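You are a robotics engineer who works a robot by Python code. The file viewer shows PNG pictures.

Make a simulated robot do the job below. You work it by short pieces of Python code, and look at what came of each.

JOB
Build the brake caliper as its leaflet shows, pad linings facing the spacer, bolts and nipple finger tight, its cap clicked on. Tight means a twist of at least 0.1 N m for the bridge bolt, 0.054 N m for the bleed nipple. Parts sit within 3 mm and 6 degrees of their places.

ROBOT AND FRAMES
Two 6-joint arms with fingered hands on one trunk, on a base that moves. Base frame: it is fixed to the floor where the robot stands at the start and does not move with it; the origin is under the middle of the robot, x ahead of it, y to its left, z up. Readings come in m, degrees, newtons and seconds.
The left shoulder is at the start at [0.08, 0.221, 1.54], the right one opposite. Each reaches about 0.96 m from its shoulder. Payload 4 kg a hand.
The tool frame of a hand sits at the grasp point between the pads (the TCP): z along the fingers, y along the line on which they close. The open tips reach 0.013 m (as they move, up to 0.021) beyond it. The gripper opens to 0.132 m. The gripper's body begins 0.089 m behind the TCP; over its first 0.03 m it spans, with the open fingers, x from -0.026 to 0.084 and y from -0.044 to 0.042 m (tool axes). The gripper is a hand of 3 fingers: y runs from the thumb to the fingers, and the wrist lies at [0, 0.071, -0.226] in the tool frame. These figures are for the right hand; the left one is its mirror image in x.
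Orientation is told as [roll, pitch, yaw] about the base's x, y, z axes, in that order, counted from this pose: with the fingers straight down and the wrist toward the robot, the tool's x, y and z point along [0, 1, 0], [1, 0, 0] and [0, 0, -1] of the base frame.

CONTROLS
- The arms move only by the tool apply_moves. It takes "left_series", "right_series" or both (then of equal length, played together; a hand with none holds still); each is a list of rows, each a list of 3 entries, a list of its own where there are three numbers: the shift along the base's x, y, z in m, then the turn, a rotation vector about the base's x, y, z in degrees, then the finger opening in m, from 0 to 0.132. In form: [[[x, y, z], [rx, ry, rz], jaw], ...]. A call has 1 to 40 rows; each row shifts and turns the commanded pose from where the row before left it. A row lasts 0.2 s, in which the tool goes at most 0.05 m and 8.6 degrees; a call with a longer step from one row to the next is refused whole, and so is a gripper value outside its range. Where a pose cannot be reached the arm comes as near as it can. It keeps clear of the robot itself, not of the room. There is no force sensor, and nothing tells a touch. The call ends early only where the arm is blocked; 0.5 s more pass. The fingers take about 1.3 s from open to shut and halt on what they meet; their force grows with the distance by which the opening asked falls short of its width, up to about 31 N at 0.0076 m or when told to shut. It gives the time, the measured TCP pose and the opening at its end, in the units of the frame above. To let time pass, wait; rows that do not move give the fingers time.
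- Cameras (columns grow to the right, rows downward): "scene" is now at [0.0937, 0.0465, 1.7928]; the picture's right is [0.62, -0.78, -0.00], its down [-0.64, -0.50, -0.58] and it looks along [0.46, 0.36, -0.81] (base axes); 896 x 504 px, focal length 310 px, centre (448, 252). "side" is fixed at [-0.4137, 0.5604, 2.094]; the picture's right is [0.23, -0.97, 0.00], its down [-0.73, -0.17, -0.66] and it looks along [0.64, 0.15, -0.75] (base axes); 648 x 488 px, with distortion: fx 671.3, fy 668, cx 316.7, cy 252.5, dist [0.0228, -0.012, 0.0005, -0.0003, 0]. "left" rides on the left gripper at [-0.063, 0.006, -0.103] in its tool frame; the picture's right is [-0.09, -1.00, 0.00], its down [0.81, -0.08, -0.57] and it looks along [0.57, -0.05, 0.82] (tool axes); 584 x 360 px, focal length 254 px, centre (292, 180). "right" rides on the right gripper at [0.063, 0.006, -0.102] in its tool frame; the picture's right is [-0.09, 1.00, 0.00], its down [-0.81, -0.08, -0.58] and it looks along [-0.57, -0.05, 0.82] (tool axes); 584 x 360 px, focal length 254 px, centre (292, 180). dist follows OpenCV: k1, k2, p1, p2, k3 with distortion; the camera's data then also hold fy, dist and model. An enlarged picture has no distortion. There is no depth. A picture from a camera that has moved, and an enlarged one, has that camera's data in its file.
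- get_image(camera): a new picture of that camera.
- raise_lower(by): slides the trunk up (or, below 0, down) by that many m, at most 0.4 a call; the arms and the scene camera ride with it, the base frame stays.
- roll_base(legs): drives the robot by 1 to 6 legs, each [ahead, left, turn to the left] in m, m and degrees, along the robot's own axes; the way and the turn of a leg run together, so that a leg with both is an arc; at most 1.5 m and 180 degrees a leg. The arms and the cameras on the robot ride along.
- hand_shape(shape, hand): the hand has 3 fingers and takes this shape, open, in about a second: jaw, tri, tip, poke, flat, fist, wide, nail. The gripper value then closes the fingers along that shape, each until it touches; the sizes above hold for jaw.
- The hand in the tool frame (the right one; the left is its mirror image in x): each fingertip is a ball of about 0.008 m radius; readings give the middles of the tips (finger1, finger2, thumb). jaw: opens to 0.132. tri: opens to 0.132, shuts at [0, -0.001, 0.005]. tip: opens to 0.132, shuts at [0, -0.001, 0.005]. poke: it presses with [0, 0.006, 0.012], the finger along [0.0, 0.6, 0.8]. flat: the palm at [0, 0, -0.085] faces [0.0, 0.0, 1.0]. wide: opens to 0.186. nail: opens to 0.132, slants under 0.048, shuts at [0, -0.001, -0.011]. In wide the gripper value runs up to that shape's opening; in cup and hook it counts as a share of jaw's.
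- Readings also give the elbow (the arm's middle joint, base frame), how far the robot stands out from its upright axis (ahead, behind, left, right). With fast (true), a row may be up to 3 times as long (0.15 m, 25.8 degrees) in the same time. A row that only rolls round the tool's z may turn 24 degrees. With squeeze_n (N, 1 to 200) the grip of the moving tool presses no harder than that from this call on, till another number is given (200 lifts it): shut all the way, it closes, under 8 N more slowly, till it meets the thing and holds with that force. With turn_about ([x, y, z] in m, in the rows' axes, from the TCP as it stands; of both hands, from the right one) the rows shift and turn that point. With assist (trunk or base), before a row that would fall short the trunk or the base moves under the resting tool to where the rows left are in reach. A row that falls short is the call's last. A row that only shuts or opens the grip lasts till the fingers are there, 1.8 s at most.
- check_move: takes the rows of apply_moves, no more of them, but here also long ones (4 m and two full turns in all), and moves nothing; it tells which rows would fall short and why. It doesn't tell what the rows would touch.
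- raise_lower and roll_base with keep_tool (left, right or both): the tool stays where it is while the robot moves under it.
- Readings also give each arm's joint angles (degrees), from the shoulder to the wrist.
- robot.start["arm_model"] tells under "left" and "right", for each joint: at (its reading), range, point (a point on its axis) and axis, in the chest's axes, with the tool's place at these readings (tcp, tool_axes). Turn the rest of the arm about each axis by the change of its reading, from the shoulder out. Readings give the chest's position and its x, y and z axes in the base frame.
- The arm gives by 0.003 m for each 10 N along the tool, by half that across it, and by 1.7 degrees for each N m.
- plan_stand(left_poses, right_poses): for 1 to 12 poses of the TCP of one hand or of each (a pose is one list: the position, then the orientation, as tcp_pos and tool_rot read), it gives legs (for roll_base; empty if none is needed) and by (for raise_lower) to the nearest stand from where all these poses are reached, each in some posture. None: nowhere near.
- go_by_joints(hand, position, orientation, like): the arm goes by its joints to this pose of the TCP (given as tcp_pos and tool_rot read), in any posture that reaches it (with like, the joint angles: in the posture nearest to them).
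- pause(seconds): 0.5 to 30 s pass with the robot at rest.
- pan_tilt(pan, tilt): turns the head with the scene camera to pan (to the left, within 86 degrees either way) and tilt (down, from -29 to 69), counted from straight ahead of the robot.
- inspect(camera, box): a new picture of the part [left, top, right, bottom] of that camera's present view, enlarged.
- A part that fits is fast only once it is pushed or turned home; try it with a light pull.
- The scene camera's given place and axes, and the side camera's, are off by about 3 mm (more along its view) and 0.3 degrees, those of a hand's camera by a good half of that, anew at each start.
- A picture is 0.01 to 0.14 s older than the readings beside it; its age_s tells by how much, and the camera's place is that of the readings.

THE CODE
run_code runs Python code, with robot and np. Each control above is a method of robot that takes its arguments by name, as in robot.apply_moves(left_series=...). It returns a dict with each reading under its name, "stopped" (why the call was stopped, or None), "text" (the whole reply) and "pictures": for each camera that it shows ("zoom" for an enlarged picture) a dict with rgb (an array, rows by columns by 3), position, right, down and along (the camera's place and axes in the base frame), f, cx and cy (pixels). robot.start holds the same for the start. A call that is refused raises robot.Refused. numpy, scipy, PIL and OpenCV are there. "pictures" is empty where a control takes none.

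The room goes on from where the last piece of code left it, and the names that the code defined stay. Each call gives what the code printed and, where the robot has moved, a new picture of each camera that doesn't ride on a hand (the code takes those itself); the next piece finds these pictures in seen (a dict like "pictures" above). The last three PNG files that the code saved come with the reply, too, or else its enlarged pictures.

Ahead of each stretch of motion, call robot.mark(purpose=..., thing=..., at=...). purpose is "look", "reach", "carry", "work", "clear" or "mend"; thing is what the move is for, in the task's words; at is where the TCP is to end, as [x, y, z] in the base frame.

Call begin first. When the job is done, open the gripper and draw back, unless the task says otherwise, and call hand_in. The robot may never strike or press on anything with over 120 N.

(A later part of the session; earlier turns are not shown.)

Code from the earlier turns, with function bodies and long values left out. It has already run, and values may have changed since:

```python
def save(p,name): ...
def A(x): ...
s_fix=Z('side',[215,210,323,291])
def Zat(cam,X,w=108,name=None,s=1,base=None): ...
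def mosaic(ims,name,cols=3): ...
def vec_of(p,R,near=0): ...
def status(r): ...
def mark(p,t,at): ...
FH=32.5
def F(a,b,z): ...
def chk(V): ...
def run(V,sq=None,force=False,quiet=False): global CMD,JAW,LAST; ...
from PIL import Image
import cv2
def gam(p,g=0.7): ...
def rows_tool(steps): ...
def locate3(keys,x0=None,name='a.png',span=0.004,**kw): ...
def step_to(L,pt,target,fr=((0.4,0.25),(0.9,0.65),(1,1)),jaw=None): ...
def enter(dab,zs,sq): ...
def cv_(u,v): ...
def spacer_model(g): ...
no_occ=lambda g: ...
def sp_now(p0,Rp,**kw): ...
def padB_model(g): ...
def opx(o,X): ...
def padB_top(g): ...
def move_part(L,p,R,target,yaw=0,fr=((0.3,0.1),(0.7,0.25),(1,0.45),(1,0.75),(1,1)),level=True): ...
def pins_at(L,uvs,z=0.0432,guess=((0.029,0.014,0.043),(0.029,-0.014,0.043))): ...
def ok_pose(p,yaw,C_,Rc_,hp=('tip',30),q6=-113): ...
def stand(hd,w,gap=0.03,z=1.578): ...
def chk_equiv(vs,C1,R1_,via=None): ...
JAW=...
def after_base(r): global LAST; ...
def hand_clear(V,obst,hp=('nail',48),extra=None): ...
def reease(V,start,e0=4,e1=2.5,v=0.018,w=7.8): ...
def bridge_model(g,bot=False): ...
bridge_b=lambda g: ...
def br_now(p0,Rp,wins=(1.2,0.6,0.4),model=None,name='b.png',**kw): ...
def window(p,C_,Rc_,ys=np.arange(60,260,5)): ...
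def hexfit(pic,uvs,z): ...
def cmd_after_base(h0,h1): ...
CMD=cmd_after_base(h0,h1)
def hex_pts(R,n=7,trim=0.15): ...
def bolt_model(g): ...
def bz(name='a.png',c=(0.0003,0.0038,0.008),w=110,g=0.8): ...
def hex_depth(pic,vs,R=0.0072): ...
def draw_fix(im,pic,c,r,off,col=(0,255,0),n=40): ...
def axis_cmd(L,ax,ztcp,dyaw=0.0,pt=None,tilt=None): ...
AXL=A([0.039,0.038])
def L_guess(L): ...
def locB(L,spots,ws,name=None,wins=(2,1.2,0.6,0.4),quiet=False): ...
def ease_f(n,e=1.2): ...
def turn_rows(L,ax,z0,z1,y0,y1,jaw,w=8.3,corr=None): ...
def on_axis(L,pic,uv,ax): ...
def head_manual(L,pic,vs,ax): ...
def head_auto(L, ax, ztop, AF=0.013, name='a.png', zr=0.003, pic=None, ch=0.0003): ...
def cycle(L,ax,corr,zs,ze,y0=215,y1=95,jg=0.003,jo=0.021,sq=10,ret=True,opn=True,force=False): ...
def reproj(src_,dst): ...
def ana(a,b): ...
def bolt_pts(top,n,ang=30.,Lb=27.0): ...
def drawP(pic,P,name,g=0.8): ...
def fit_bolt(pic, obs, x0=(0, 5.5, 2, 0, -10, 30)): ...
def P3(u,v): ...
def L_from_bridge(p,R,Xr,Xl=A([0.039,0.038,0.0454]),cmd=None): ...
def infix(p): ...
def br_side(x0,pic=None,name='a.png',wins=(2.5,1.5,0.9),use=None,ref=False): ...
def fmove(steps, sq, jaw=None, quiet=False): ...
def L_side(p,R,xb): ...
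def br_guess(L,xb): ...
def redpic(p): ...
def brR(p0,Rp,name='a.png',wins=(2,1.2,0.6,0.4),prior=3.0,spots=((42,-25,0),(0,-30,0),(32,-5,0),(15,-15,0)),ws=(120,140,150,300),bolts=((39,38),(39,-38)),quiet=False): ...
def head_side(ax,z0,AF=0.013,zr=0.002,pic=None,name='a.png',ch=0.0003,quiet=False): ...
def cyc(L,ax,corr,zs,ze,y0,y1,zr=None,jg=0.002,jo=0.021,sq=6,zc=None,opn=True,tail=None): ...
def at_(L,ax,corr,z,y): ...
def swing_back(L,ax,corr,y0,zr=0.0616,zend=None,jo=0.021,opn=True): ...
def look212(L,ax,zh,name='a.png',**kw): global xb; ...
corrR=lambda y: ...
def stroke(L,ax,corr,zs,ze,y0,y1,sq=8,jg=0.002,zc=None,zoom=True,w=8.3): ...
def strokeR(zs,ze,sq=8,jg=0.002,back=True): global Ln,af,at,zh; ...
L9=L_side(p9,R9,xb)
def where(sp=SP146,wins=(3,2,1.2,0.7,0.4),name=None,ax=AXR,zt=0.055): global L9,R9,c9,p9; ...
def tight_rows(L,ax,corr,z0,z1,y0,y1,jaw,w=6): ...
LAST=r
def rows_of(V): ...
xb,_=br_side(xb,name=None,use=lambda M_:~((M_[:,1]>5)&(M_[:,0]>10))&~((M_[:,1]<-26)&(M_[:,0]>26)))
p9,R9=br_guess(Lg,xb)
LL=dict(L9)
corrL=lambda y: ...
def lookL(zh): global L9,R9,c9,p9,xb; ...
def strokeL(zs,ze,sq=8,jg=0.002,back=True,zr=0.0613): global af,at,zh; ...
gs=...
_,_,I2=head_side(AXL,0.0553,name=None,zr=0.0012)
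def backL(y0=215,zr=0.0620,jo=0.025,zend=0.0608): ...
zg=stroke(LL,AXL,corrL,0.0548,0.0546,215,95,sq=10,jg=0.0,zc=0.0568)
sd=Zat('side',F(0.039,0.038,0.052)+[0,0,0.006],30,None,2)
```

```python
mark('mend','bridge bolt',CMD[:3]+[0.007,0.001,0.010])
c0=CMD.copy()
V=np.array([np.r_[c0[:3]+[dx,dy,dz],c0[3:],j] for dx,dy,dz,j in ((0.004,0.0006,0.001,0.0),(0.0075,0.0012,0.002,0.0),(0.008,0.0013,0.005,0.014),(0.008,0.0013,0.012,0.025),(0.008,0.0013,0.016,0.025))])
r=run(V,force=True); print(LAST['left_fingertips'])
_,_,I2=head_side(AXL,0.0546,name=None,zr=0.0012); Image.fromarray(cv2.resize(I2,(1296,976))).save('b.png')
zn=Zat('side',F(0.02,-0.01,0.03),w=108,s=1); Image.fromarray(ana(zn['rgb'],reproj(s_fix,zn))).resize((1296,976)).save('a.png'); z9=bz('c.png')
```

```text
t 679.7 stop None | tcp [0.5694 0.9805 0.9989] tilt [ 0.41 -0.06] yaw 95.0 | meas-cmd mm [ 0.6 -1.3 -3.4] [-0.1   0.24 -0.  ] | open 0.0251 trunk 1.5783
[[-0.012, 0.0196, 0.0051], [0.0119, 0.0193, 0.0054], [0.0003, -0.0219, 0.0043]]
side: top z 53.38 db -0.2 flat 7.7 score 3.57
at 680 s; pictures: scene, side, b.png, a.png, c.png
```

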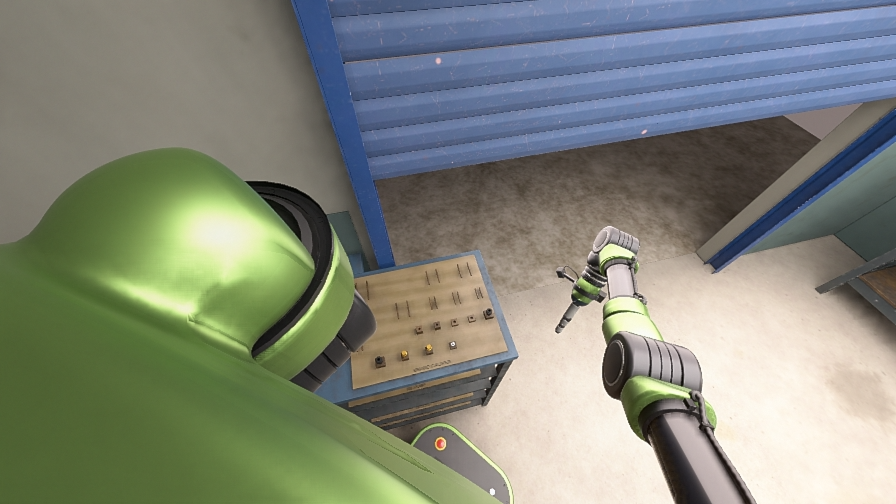

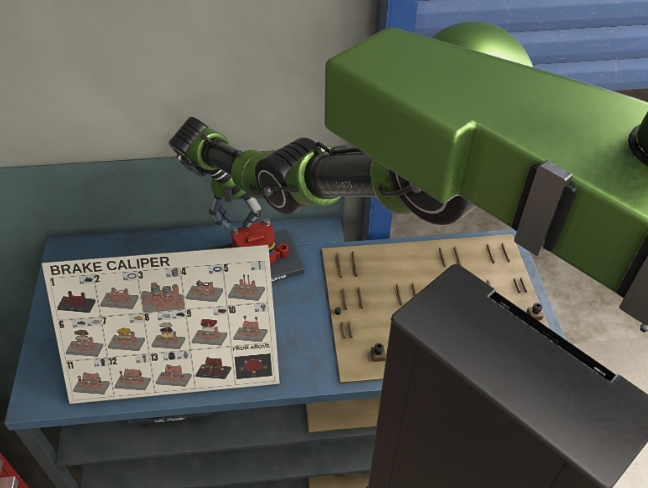

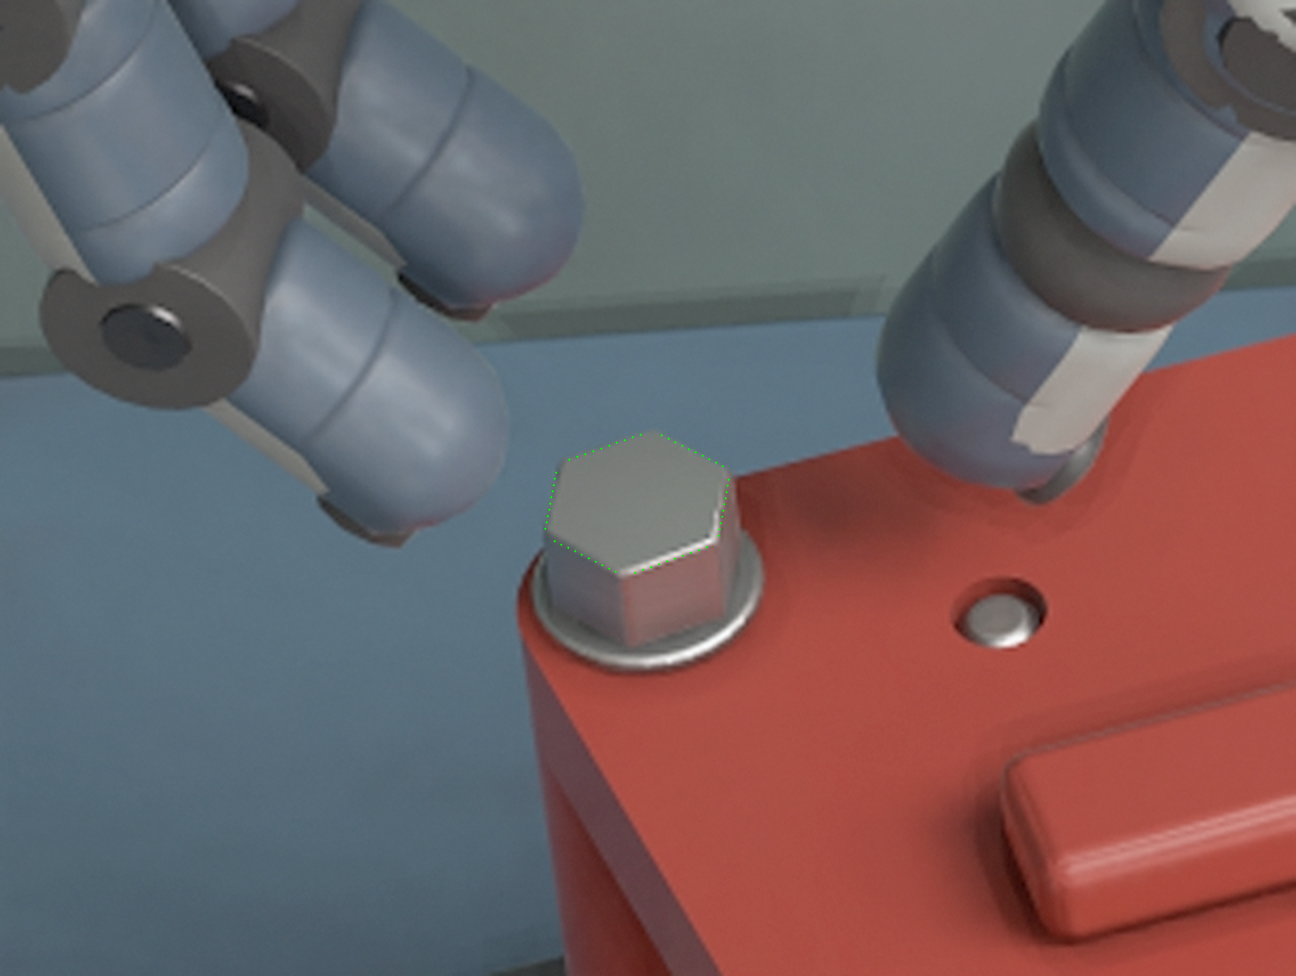

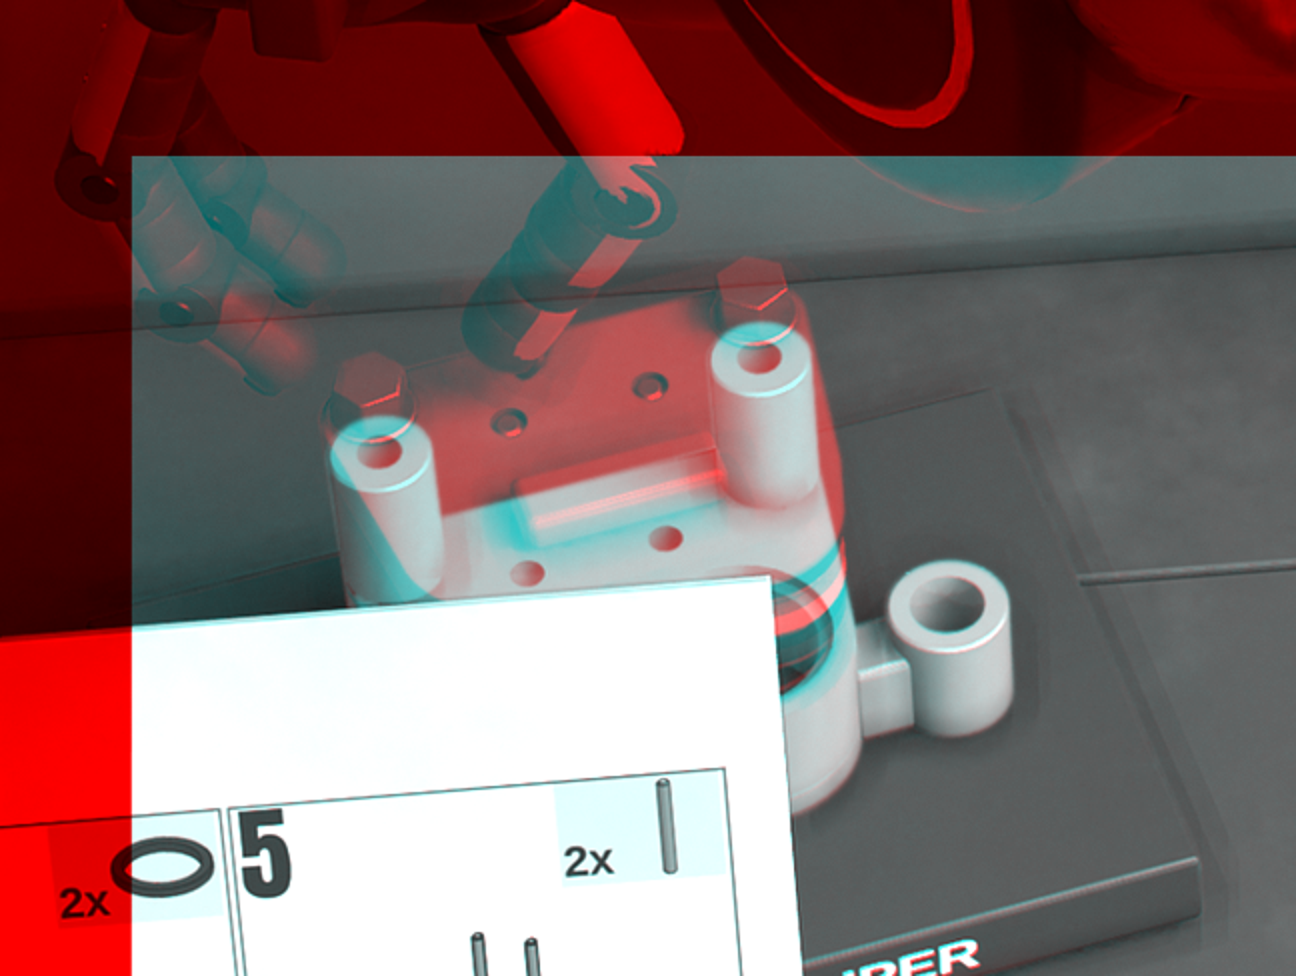

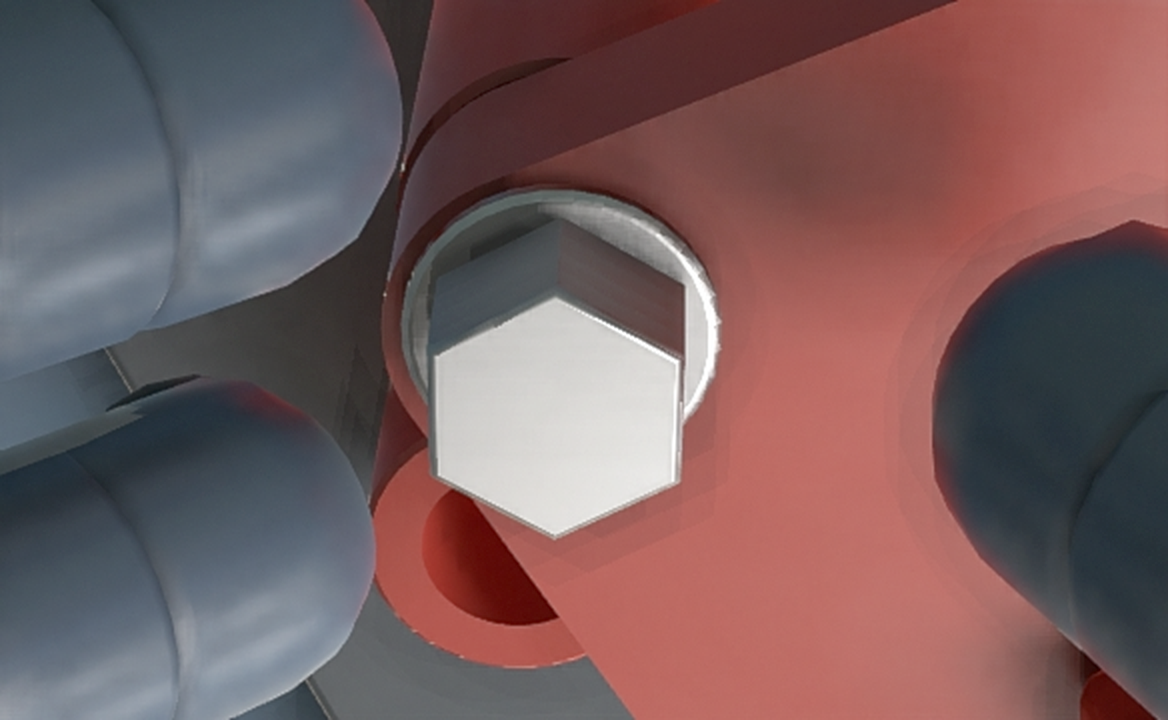

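```python
mark('work','bridge bolt',F(0.044,0.038,0.058))
Vr=turn_rows(LL,AXL,0.070,0.0625,95,215,0.025,corr=corrL); off=CMD[:3]-at_(LL,AXL,corrL,0.070,95)[:3]
Vr[:,:3]+=off*np.clip(1-np.arange(1,len(Vr)+1)/6,0,1)[:,None]; Vr[-2,6]=0.022; Vr[-1,6]=0.019
print(chk(Vr)); run(Vr,force=True); zh,af,at=lookL(0.0552)
```

```text
ok
t 684.1 stop None | tcp [0.5652 0.9867 0.9904] tilt [-0.21  0.83] yaw 214.9 | meas-cmd mm [ 0.9 -1.4 -3.8] [-0.22  0.24 -0.1 ] | open 0.0179 trunk 1.578
tool [ 44.99  37.29  61.05   0.19   0.03 181.05] dev [ 1.19 -0.93 -1.45]
top z 55.03 side -1.07 scale 0.977 flat in tool 26.5 in fixture 4.5 tool [-0.8   4.9   6.02] score 6.86
at 684 s; pictures: scene, side, b.png
```

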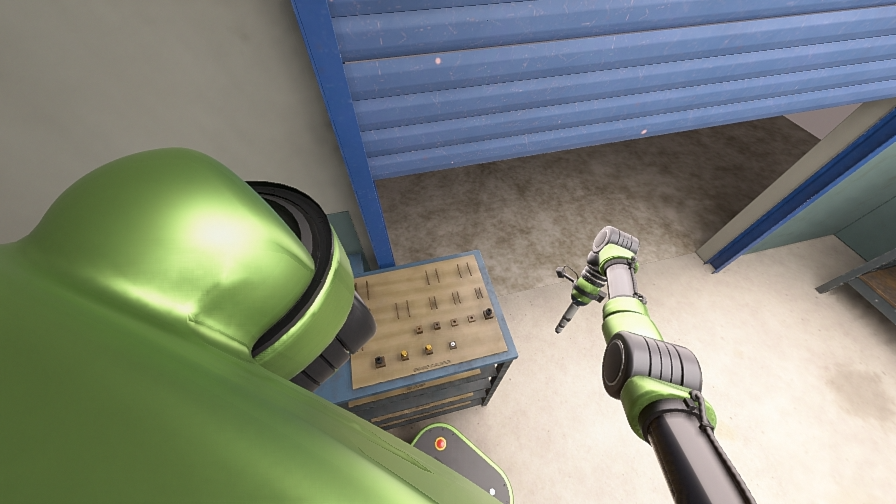

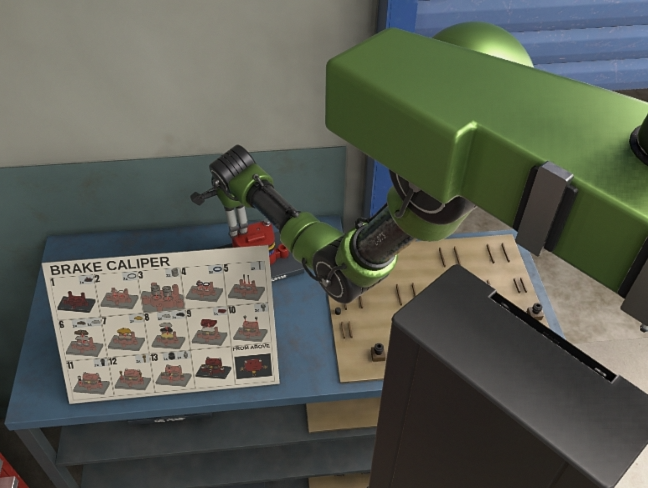

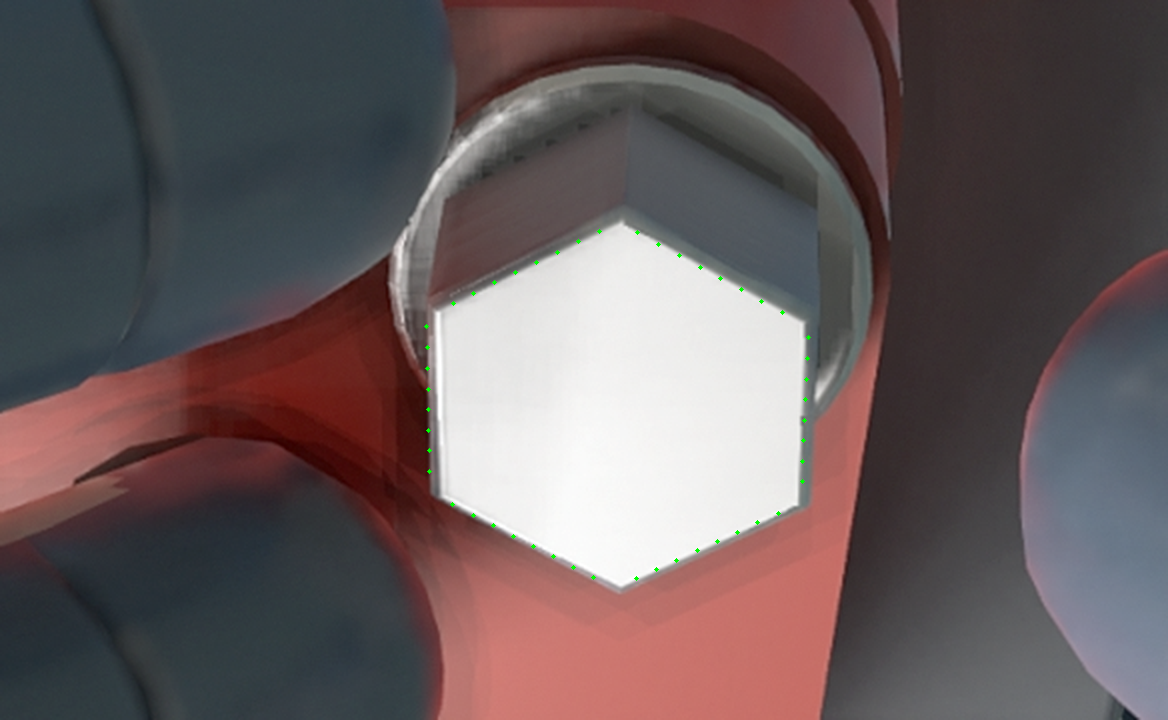

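```python
LL['p']=LL['p']+A([0.0001,-0.0007,-0.0013])
ptb=A([0.0,0.0040,0.0])
Vc=np.array([np.r_[at_(LL,AXL,corrL,z_,215),j] for z_,j in ((0.0590,0.014),(0.0568,0.009),(0.0555,0.003),(0.0548,0.0))])
V=np.vstack([Vc,tight_rows(LL,AXL,corrL,0.0544,0.0540,215,180,0.0)]); print(chk(V))
r=run(V,sq=10,force=True); z9=bz('a.png')
SP180=dict(spots=((42,28,0),(0,30,0),(35,-15,0),(20,0,0)),ws=(130,140,170,330),prior=3.0)
p9=p9+A([0,0,0.0025]); where(sp=SP180,ax=AXL,name='b.png')
sd=Zat('side',F(0.039,0.038,0.052)+[0,0,0.006],30,None,2); save(gam(sd,0.7),'c.png')
```

```text
ok
t 686.9 stop None | tcp [0.5646 0.9834 0.9861] tilt [-0.1  0.4] yaw 180.4 | meas-cmd mm [ 0.7 -2.4 -0.9] [-0.45 -0.08  0.4 ] | open 0.0112 trunk 1.5784
part at [52.31 17.81 12.89] a [-0.538  -0.8429 -0.0008] up [-0.0055  0.0045 -1.    ] n 218 inl 161 med 0.049 g [18.8  24.15  1.88  9.97  4.45  3.53 12.  ]
tool [ 43.71  34.49  58.3    0.41   0.04 146.57] head in tool [-0.32  5.85  3.33] open 0.0112
   tip [-11.8  13.3   3.5] r 13.7 dir 90 z 54.9
   tip [12.2 10.4  3. ] r 13.3 dir 217 z 55.3
   tip [ 0.3 -8.   2.6] r 13.9 dir 324 z 55.7
at 687 s; pictures: scene, side, a.png, b.png, c.png
```

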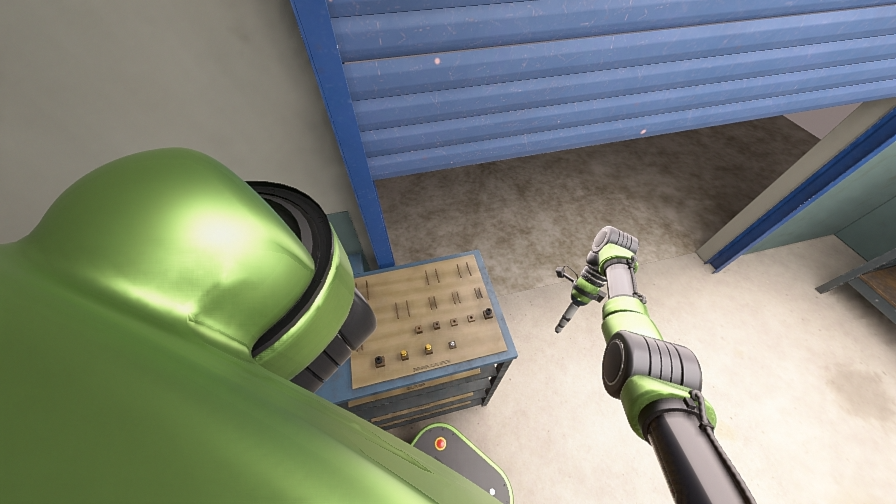

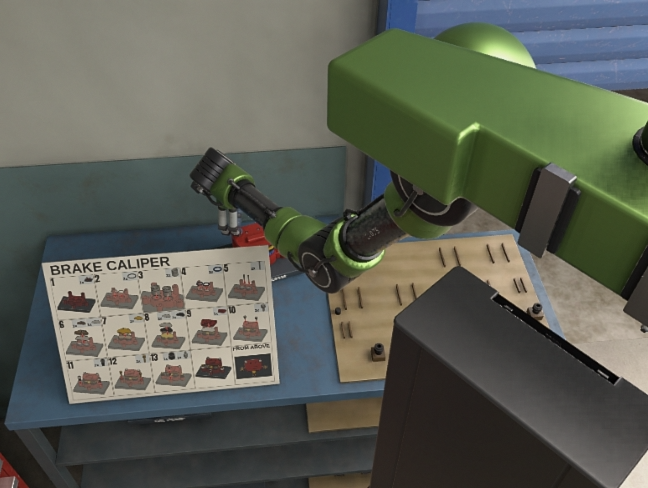

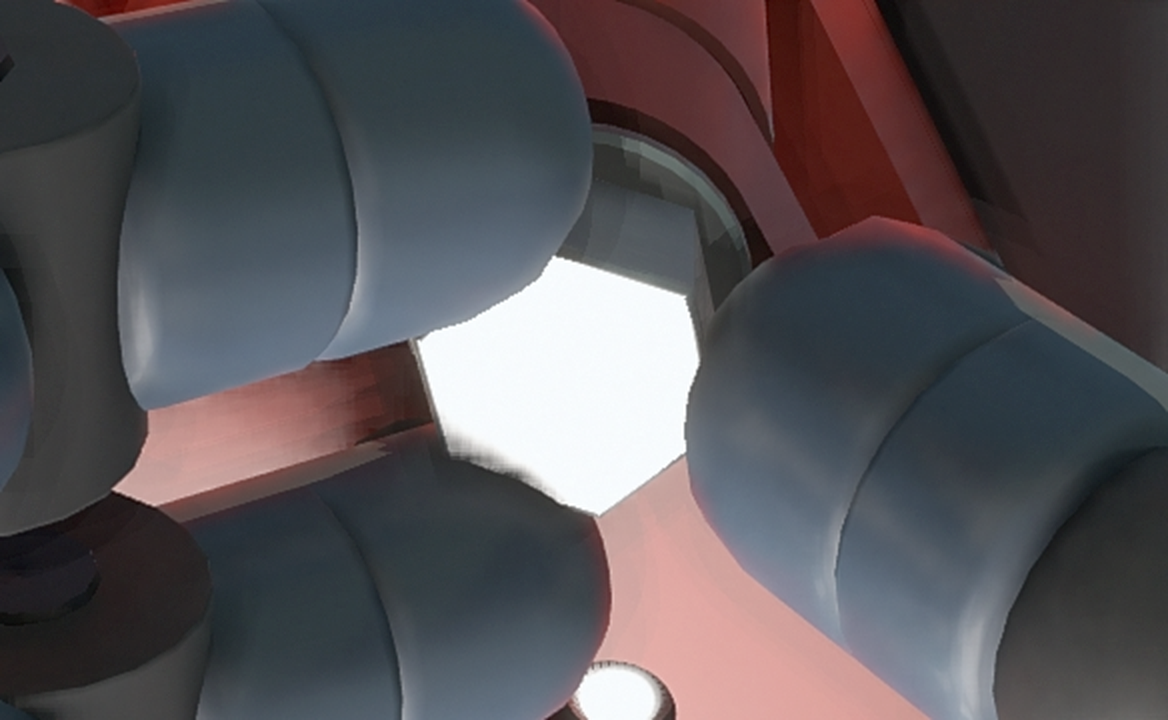

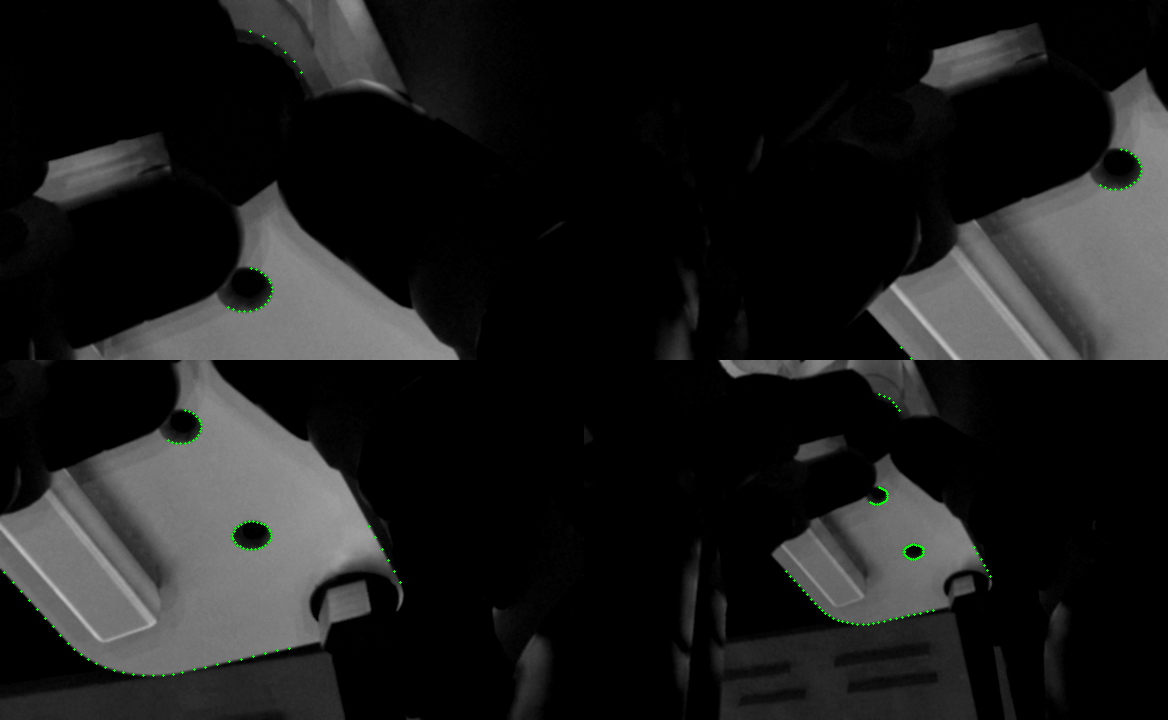

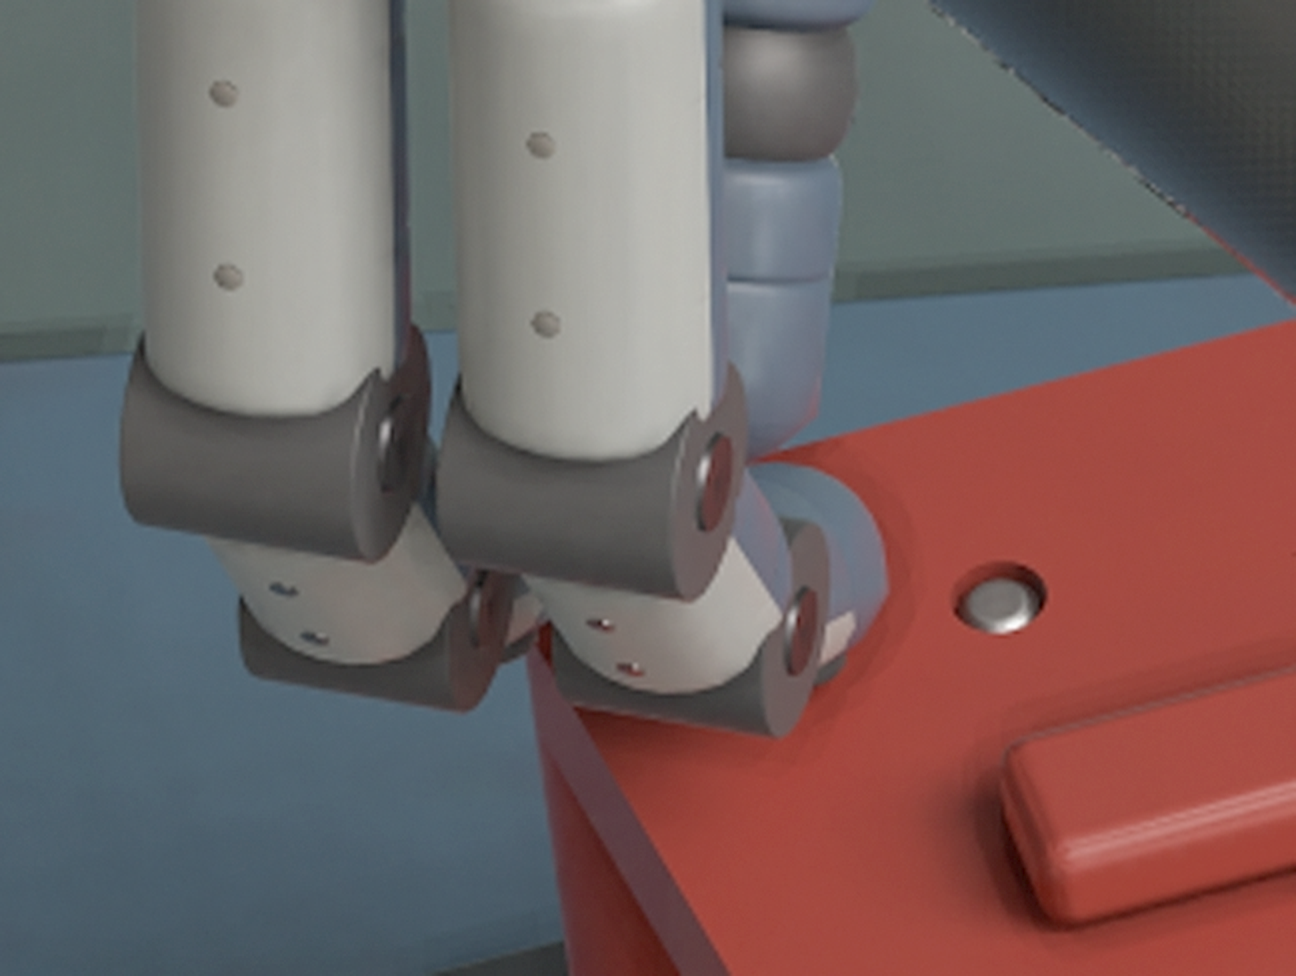

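```python
V=[np.r_[at_(LL,AXL,corrL,0.0575,180),0.013],np.r_[at_(LL,AXL,corrL,0.0622,180),0.024]]
Vr=turn_rows(LL,AXL,0.0628,0.0622,180,139,0.025,corr=corrL); Vr[-2,6]=0.021; Vr[-1,6]=0.016
V=np.vstack(V+[Vr]); print(chk(V)); run(V,force=True); print(LAST['left_fingertips'],LAST['left_opening'])
SP139=dict(spots=((42,28,0),(0,25,0),(35,-20,0),(20,0,0)),ws=(130,150,170,330),prior=3.0)
p9,R9=br_guess(L_guess(LL),xb+A([-0.6,-0.3,1.2])); c9=CMD.copy(); xb,_=br_side(xb+A([-0.6,-0.3,1.2]),name=None,use=lambda M_:~((M_[:,1]>5)&(M_[:,0]>10))&~((M_[:,1]<-26)&(M_[:,0]>26)))
where(sp=SP139,ax=AXL,name='a.png'); head_auto(L9,AXL,0.055,name='b.png',zr=0.0012); print('dev',((L9['p']-L_guess(LL)['p'])*1000).round(2))
```

```text
ok
t 689.0 stop None | tcp [0.5641 0.9842 0.9919] tilt [0.53 0.46] yaw 139.1 | meas-cmd mm [ 1.1  1.  -3.3] [-0.04  0.33  0.1 ] | open 0.0162 trunk 1.5784
[[-0.0118, 0.0169, 0.0043], [0.0124, 0.0158, 0.0055], [-0.0004, -0.0155, 0.0039]] 0.0162
bridge [-1.76 -0.12 -2.18] holes [38.76 36.47 45.2 ] [ 35.86 -39.47  45.2 ] n 28 med 0.297
part at [ 48.26 -22.1   16.79] a [-0.9606 -0.2778  0.0013] up [-0.0021  0.0024 -1.    ] n 161 inl 134 med 0.052 g [18.8  24.15  1.88  9.97  4.45  3.53 12.  ]
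tool [ 39.89  33.17  62.14   0.16  -0.08 103.75] head in tool [-0.27  4.89  7.15] open 0.0162
   tip [-11.4  18.2   4.3] r 17.3 dir 64 z 57.9
   tip [12.8 17.1  5.5] r 17.9 dir 151 z 56.7
   tip [  0.  -14.2   3.9] r 19.1 dir 283 z 58.2
top z 54.7 side -1.49 scale 0.978 flat in tool 33.4 in fixture 40.3 tool [-0.27  3.4   7.45] score 7.86
dev [-0.26 -1.   -0.06]
at 689 s; pictures: scene, side, a.png, b.png
```

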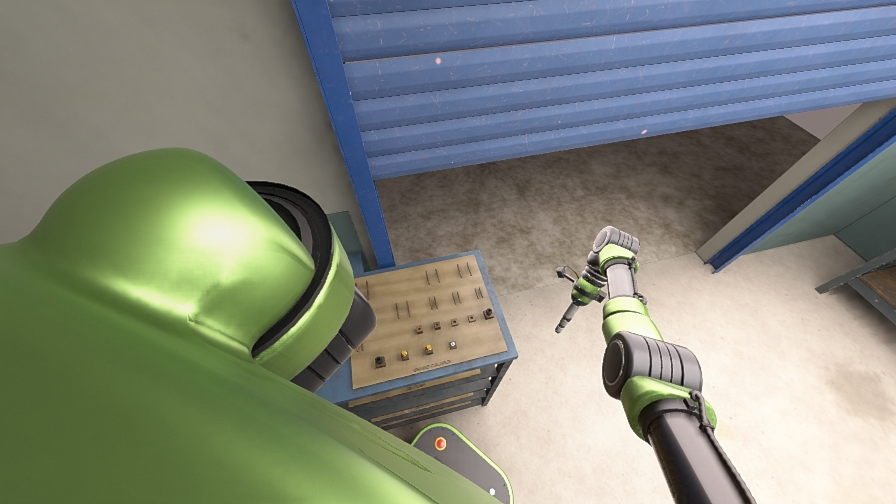

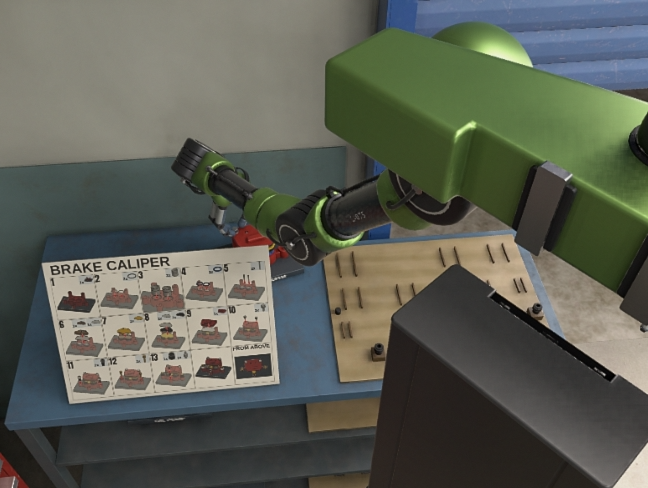

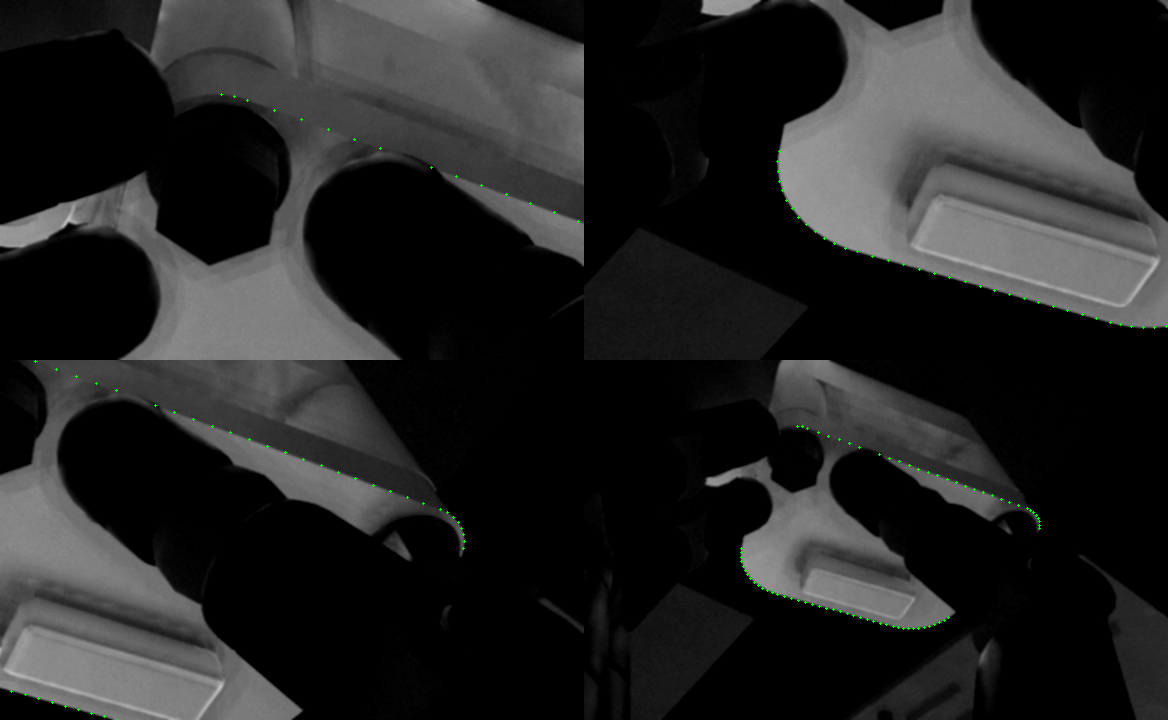

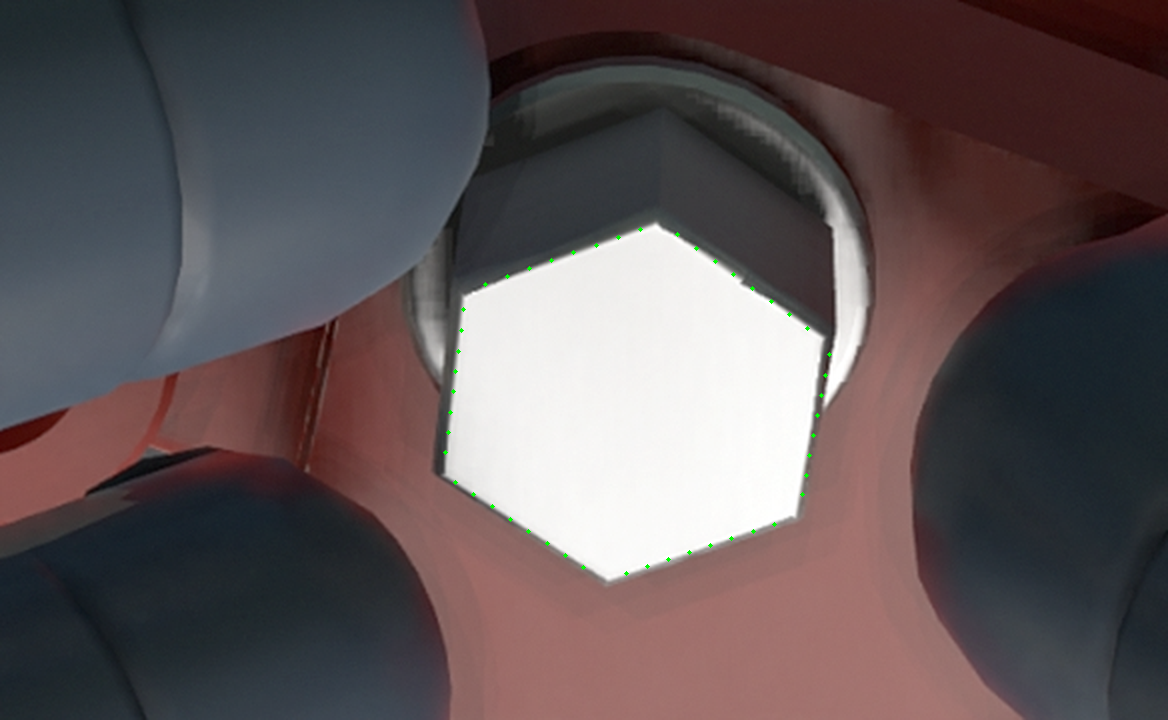

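```python
xb=A([-0.6,-0.3,0.4]); L9=L_side(p9,R9,xb); print(vec_of(L9['p']*1000,L9['R'],CMD[5]-FH).round(2)); head_auto(L9,AXL,0.055,name=None,zr=0.0012)
V=rows_tool([(0,-0.2,2.5,0.014),(0,-0.4,5.2,0.010),(0,-0.4,7.2,0.004),(0,-0.4,8.0,0.0),(0,-0.4,8.0,0.0)])
r=run(V,sq=8,force=True); z9=bz('a.png'); p9=p9+A([0,0,0.003]); where(sp=SP139,ax=AXL)
sd=Zat('side',F(0.039,0.038,0.052)+[0,0,0.006],30,None,2); save(gam(sd,0.7),'c.png')
```

```text
[ 39.53  34.83  62.14   0.16  -0.08 106.33]
top z 54.88 side 0.23 scale 0.977 flat in tool 33.4 in fixture 42.9 tool [-0.37  3.4   7.27] score 7.63
t 690.6 stop None | tcp [0.5649 0.9834 0.9875] tilt [0.67 0.47] yaw 139.1 | meas-cmd mm [1.7 0.4 0.3] [0.1  0.34 0.1 ] | open 0.0095 trunk 1.5788
part at [ 49.29 -22.13  12.49] a [-0.9609 -0.2768  0.0044] up [-0.0067  0.0076 -0.9999] n 140 inl 119 med 0.045 g [18.8  24.15  1.88  9.97  4.45  3.53 12.  ]
tool [ 40.51  35.03  58.19   0.52  -0.25 106.27] head in tool [0.64 3.25 3.21] open 0.0095
   tip [-11.5  10.1   3.7] r 13.9 dir 46 z 54.6
   tip [12.1 11.3  4. ] r 14.0 dir 161 z 54.2
   tip [ 0.3 -6.5  1.3] r 9.8 dir 288 z 56.8
at 691 s; pictures: scene, side, a.png, c.png
```

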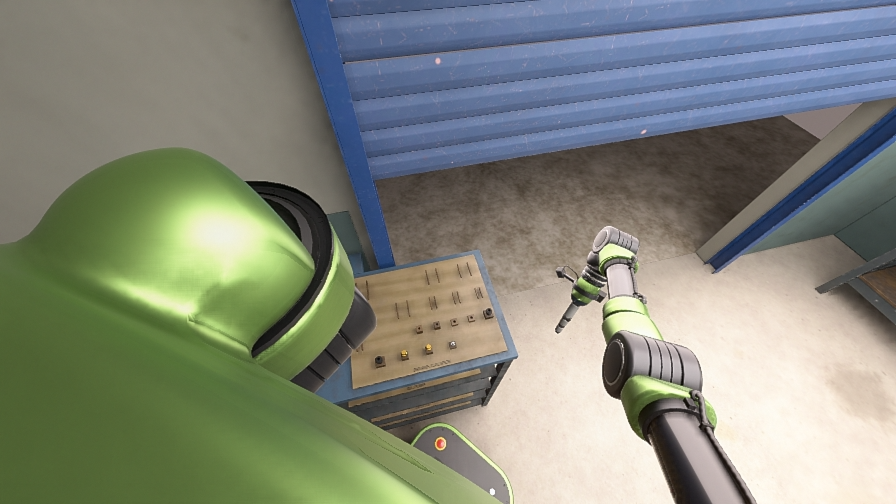

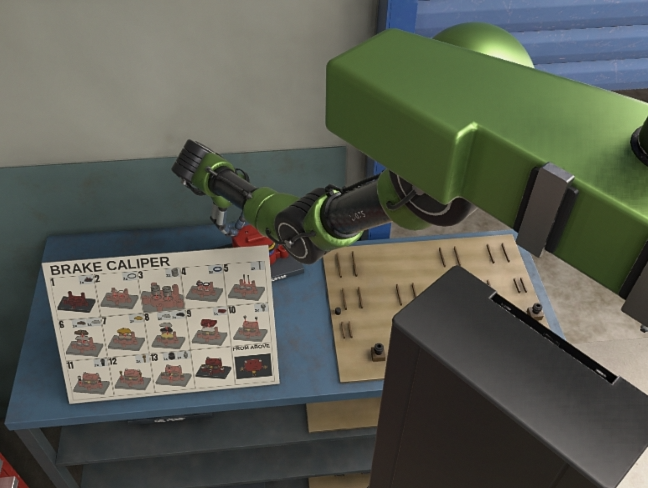

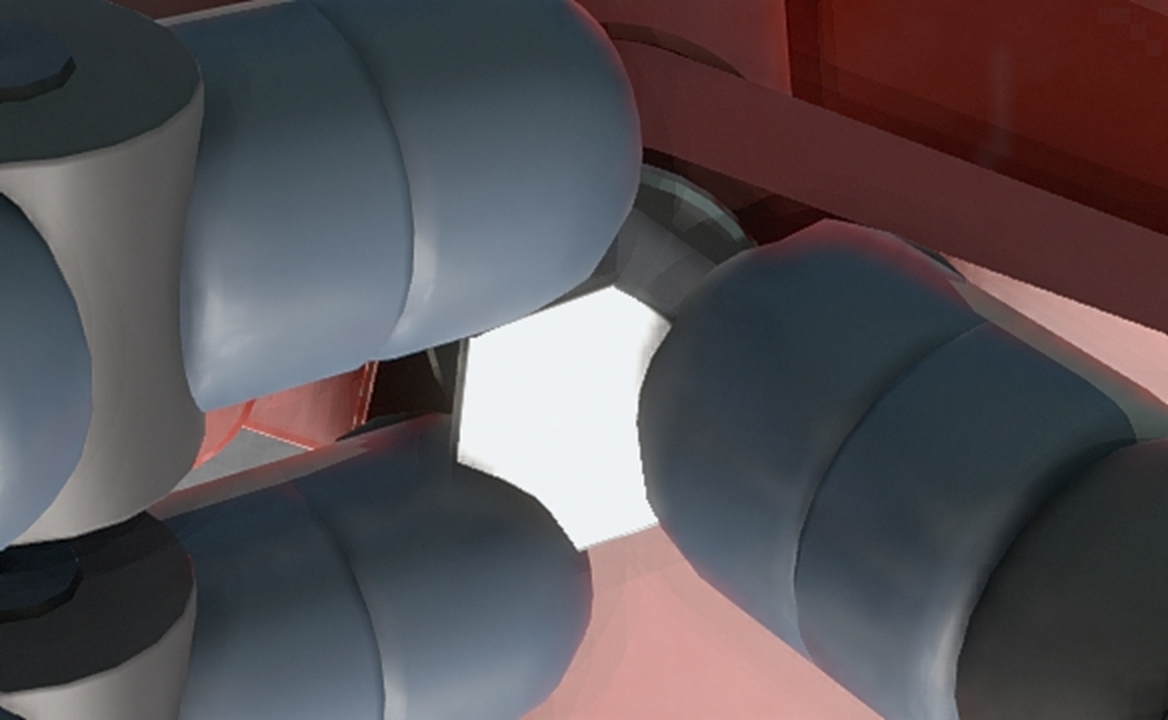

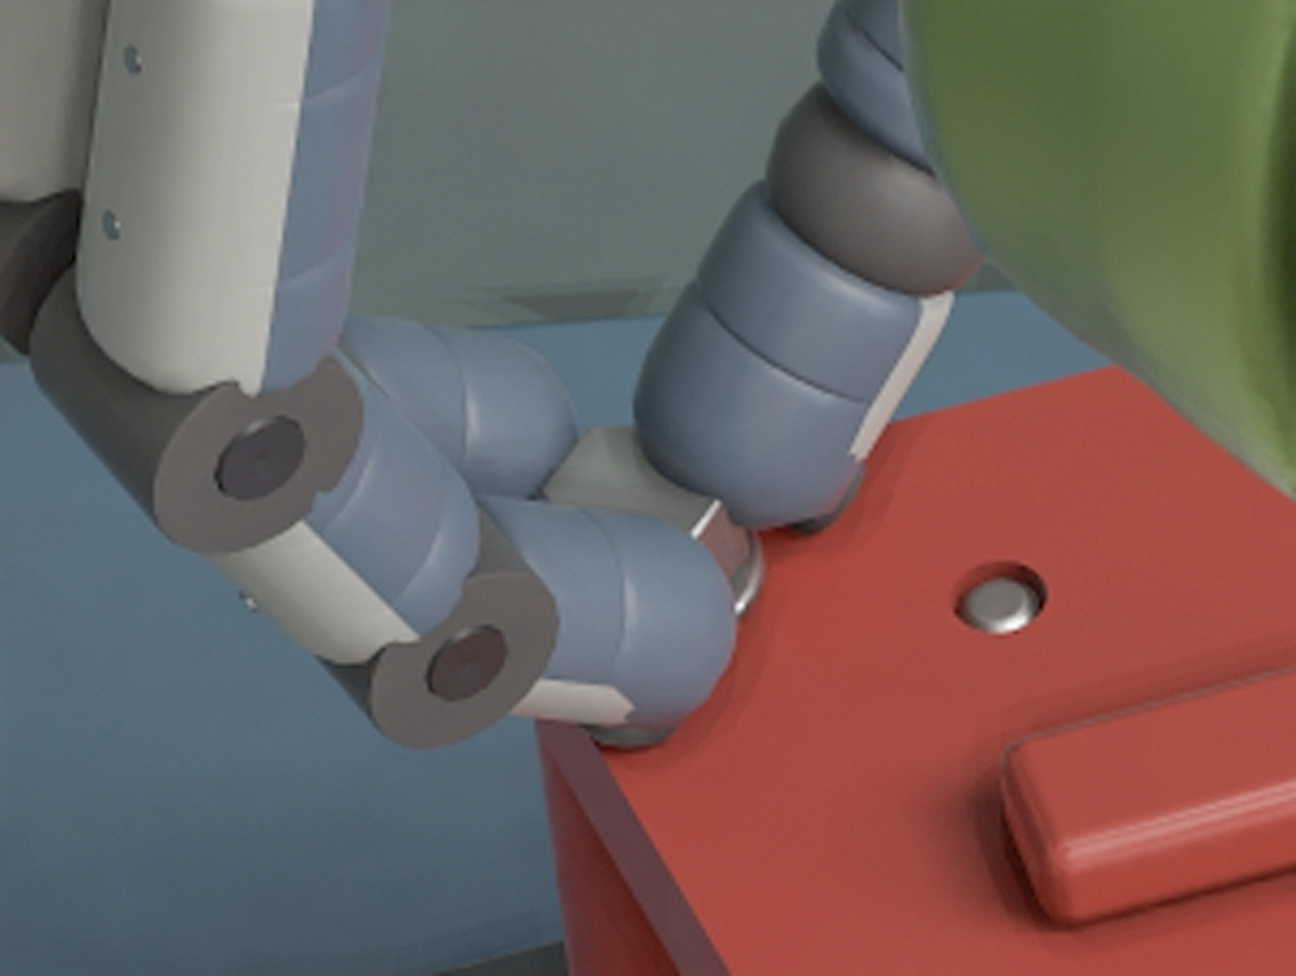

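```python
Lt=dict(L9); ptb=A([0.0003,0.0040,0.0]); z0=L9['p'][2]; zero=lambda y: np.zeros(3)
V=tight_rows(Lt,AXL,zero,z0-0.0012,z0-0.0020,139,96,0.0,w=6); print(chk(V),((V[[0,1,-1],:3]-CMD[:3])*1000).round(1))
r=run(V,sq=11,force=True); z9=bz('a.png')
SP95b=dict(spots=((39,30,0),(10,35,0),(35,-10,0),(20,10,0)),ws=(130,150,150,330),prior=2.0)
p9=p9+A([0,0,0.001]); where(sp=SP95b,ax=AXL)
sd=Zat('side',F(0.039,0.038,0.052)+[0,0,0.006],30,None,2); save(gam(sd,0.7),'c.png')
```

```text
ok [[ 0.2 -0.9 -1.3]
 [-0.  -1.2 -1.4]
 [-2.2 -2.3 -2. ]]
t 692.9 stop None | tcp [0.5612 0.9808 0.9859] tilt [0.08 0.21] yaw 96.3 | meas-cmd mm [0.1 0.  0.7] [0.04 0.17 0.3 ] | open 0.0096 trunk 1.5784
part at [ 16.93 -47.34  11.61] a [-0.8934  0.4491 -0.0061] up [ 0.0057 -0.0023 -1.    ] n 262 inl 193 med 0.047 g [18.8  24.15  1.88  9.97  4.45  3.53 12.  ]
tool [35.78 34.91 56.61  0.03  0.35 63.51] head in tool [-1.51  4.2   1.59] open 0.0096
   tip [-11.6  13.    5. ] r 13.4 dir 15 z 51.5
   tip [12.2  7.3  2. ] r 14.1 dir 141 z 54.7
   tip [-0.3 -5.6  1.1] r 9.9 dir 236 z 55.5
at 693 s; pictures: scene, side, a.png, c.png
```

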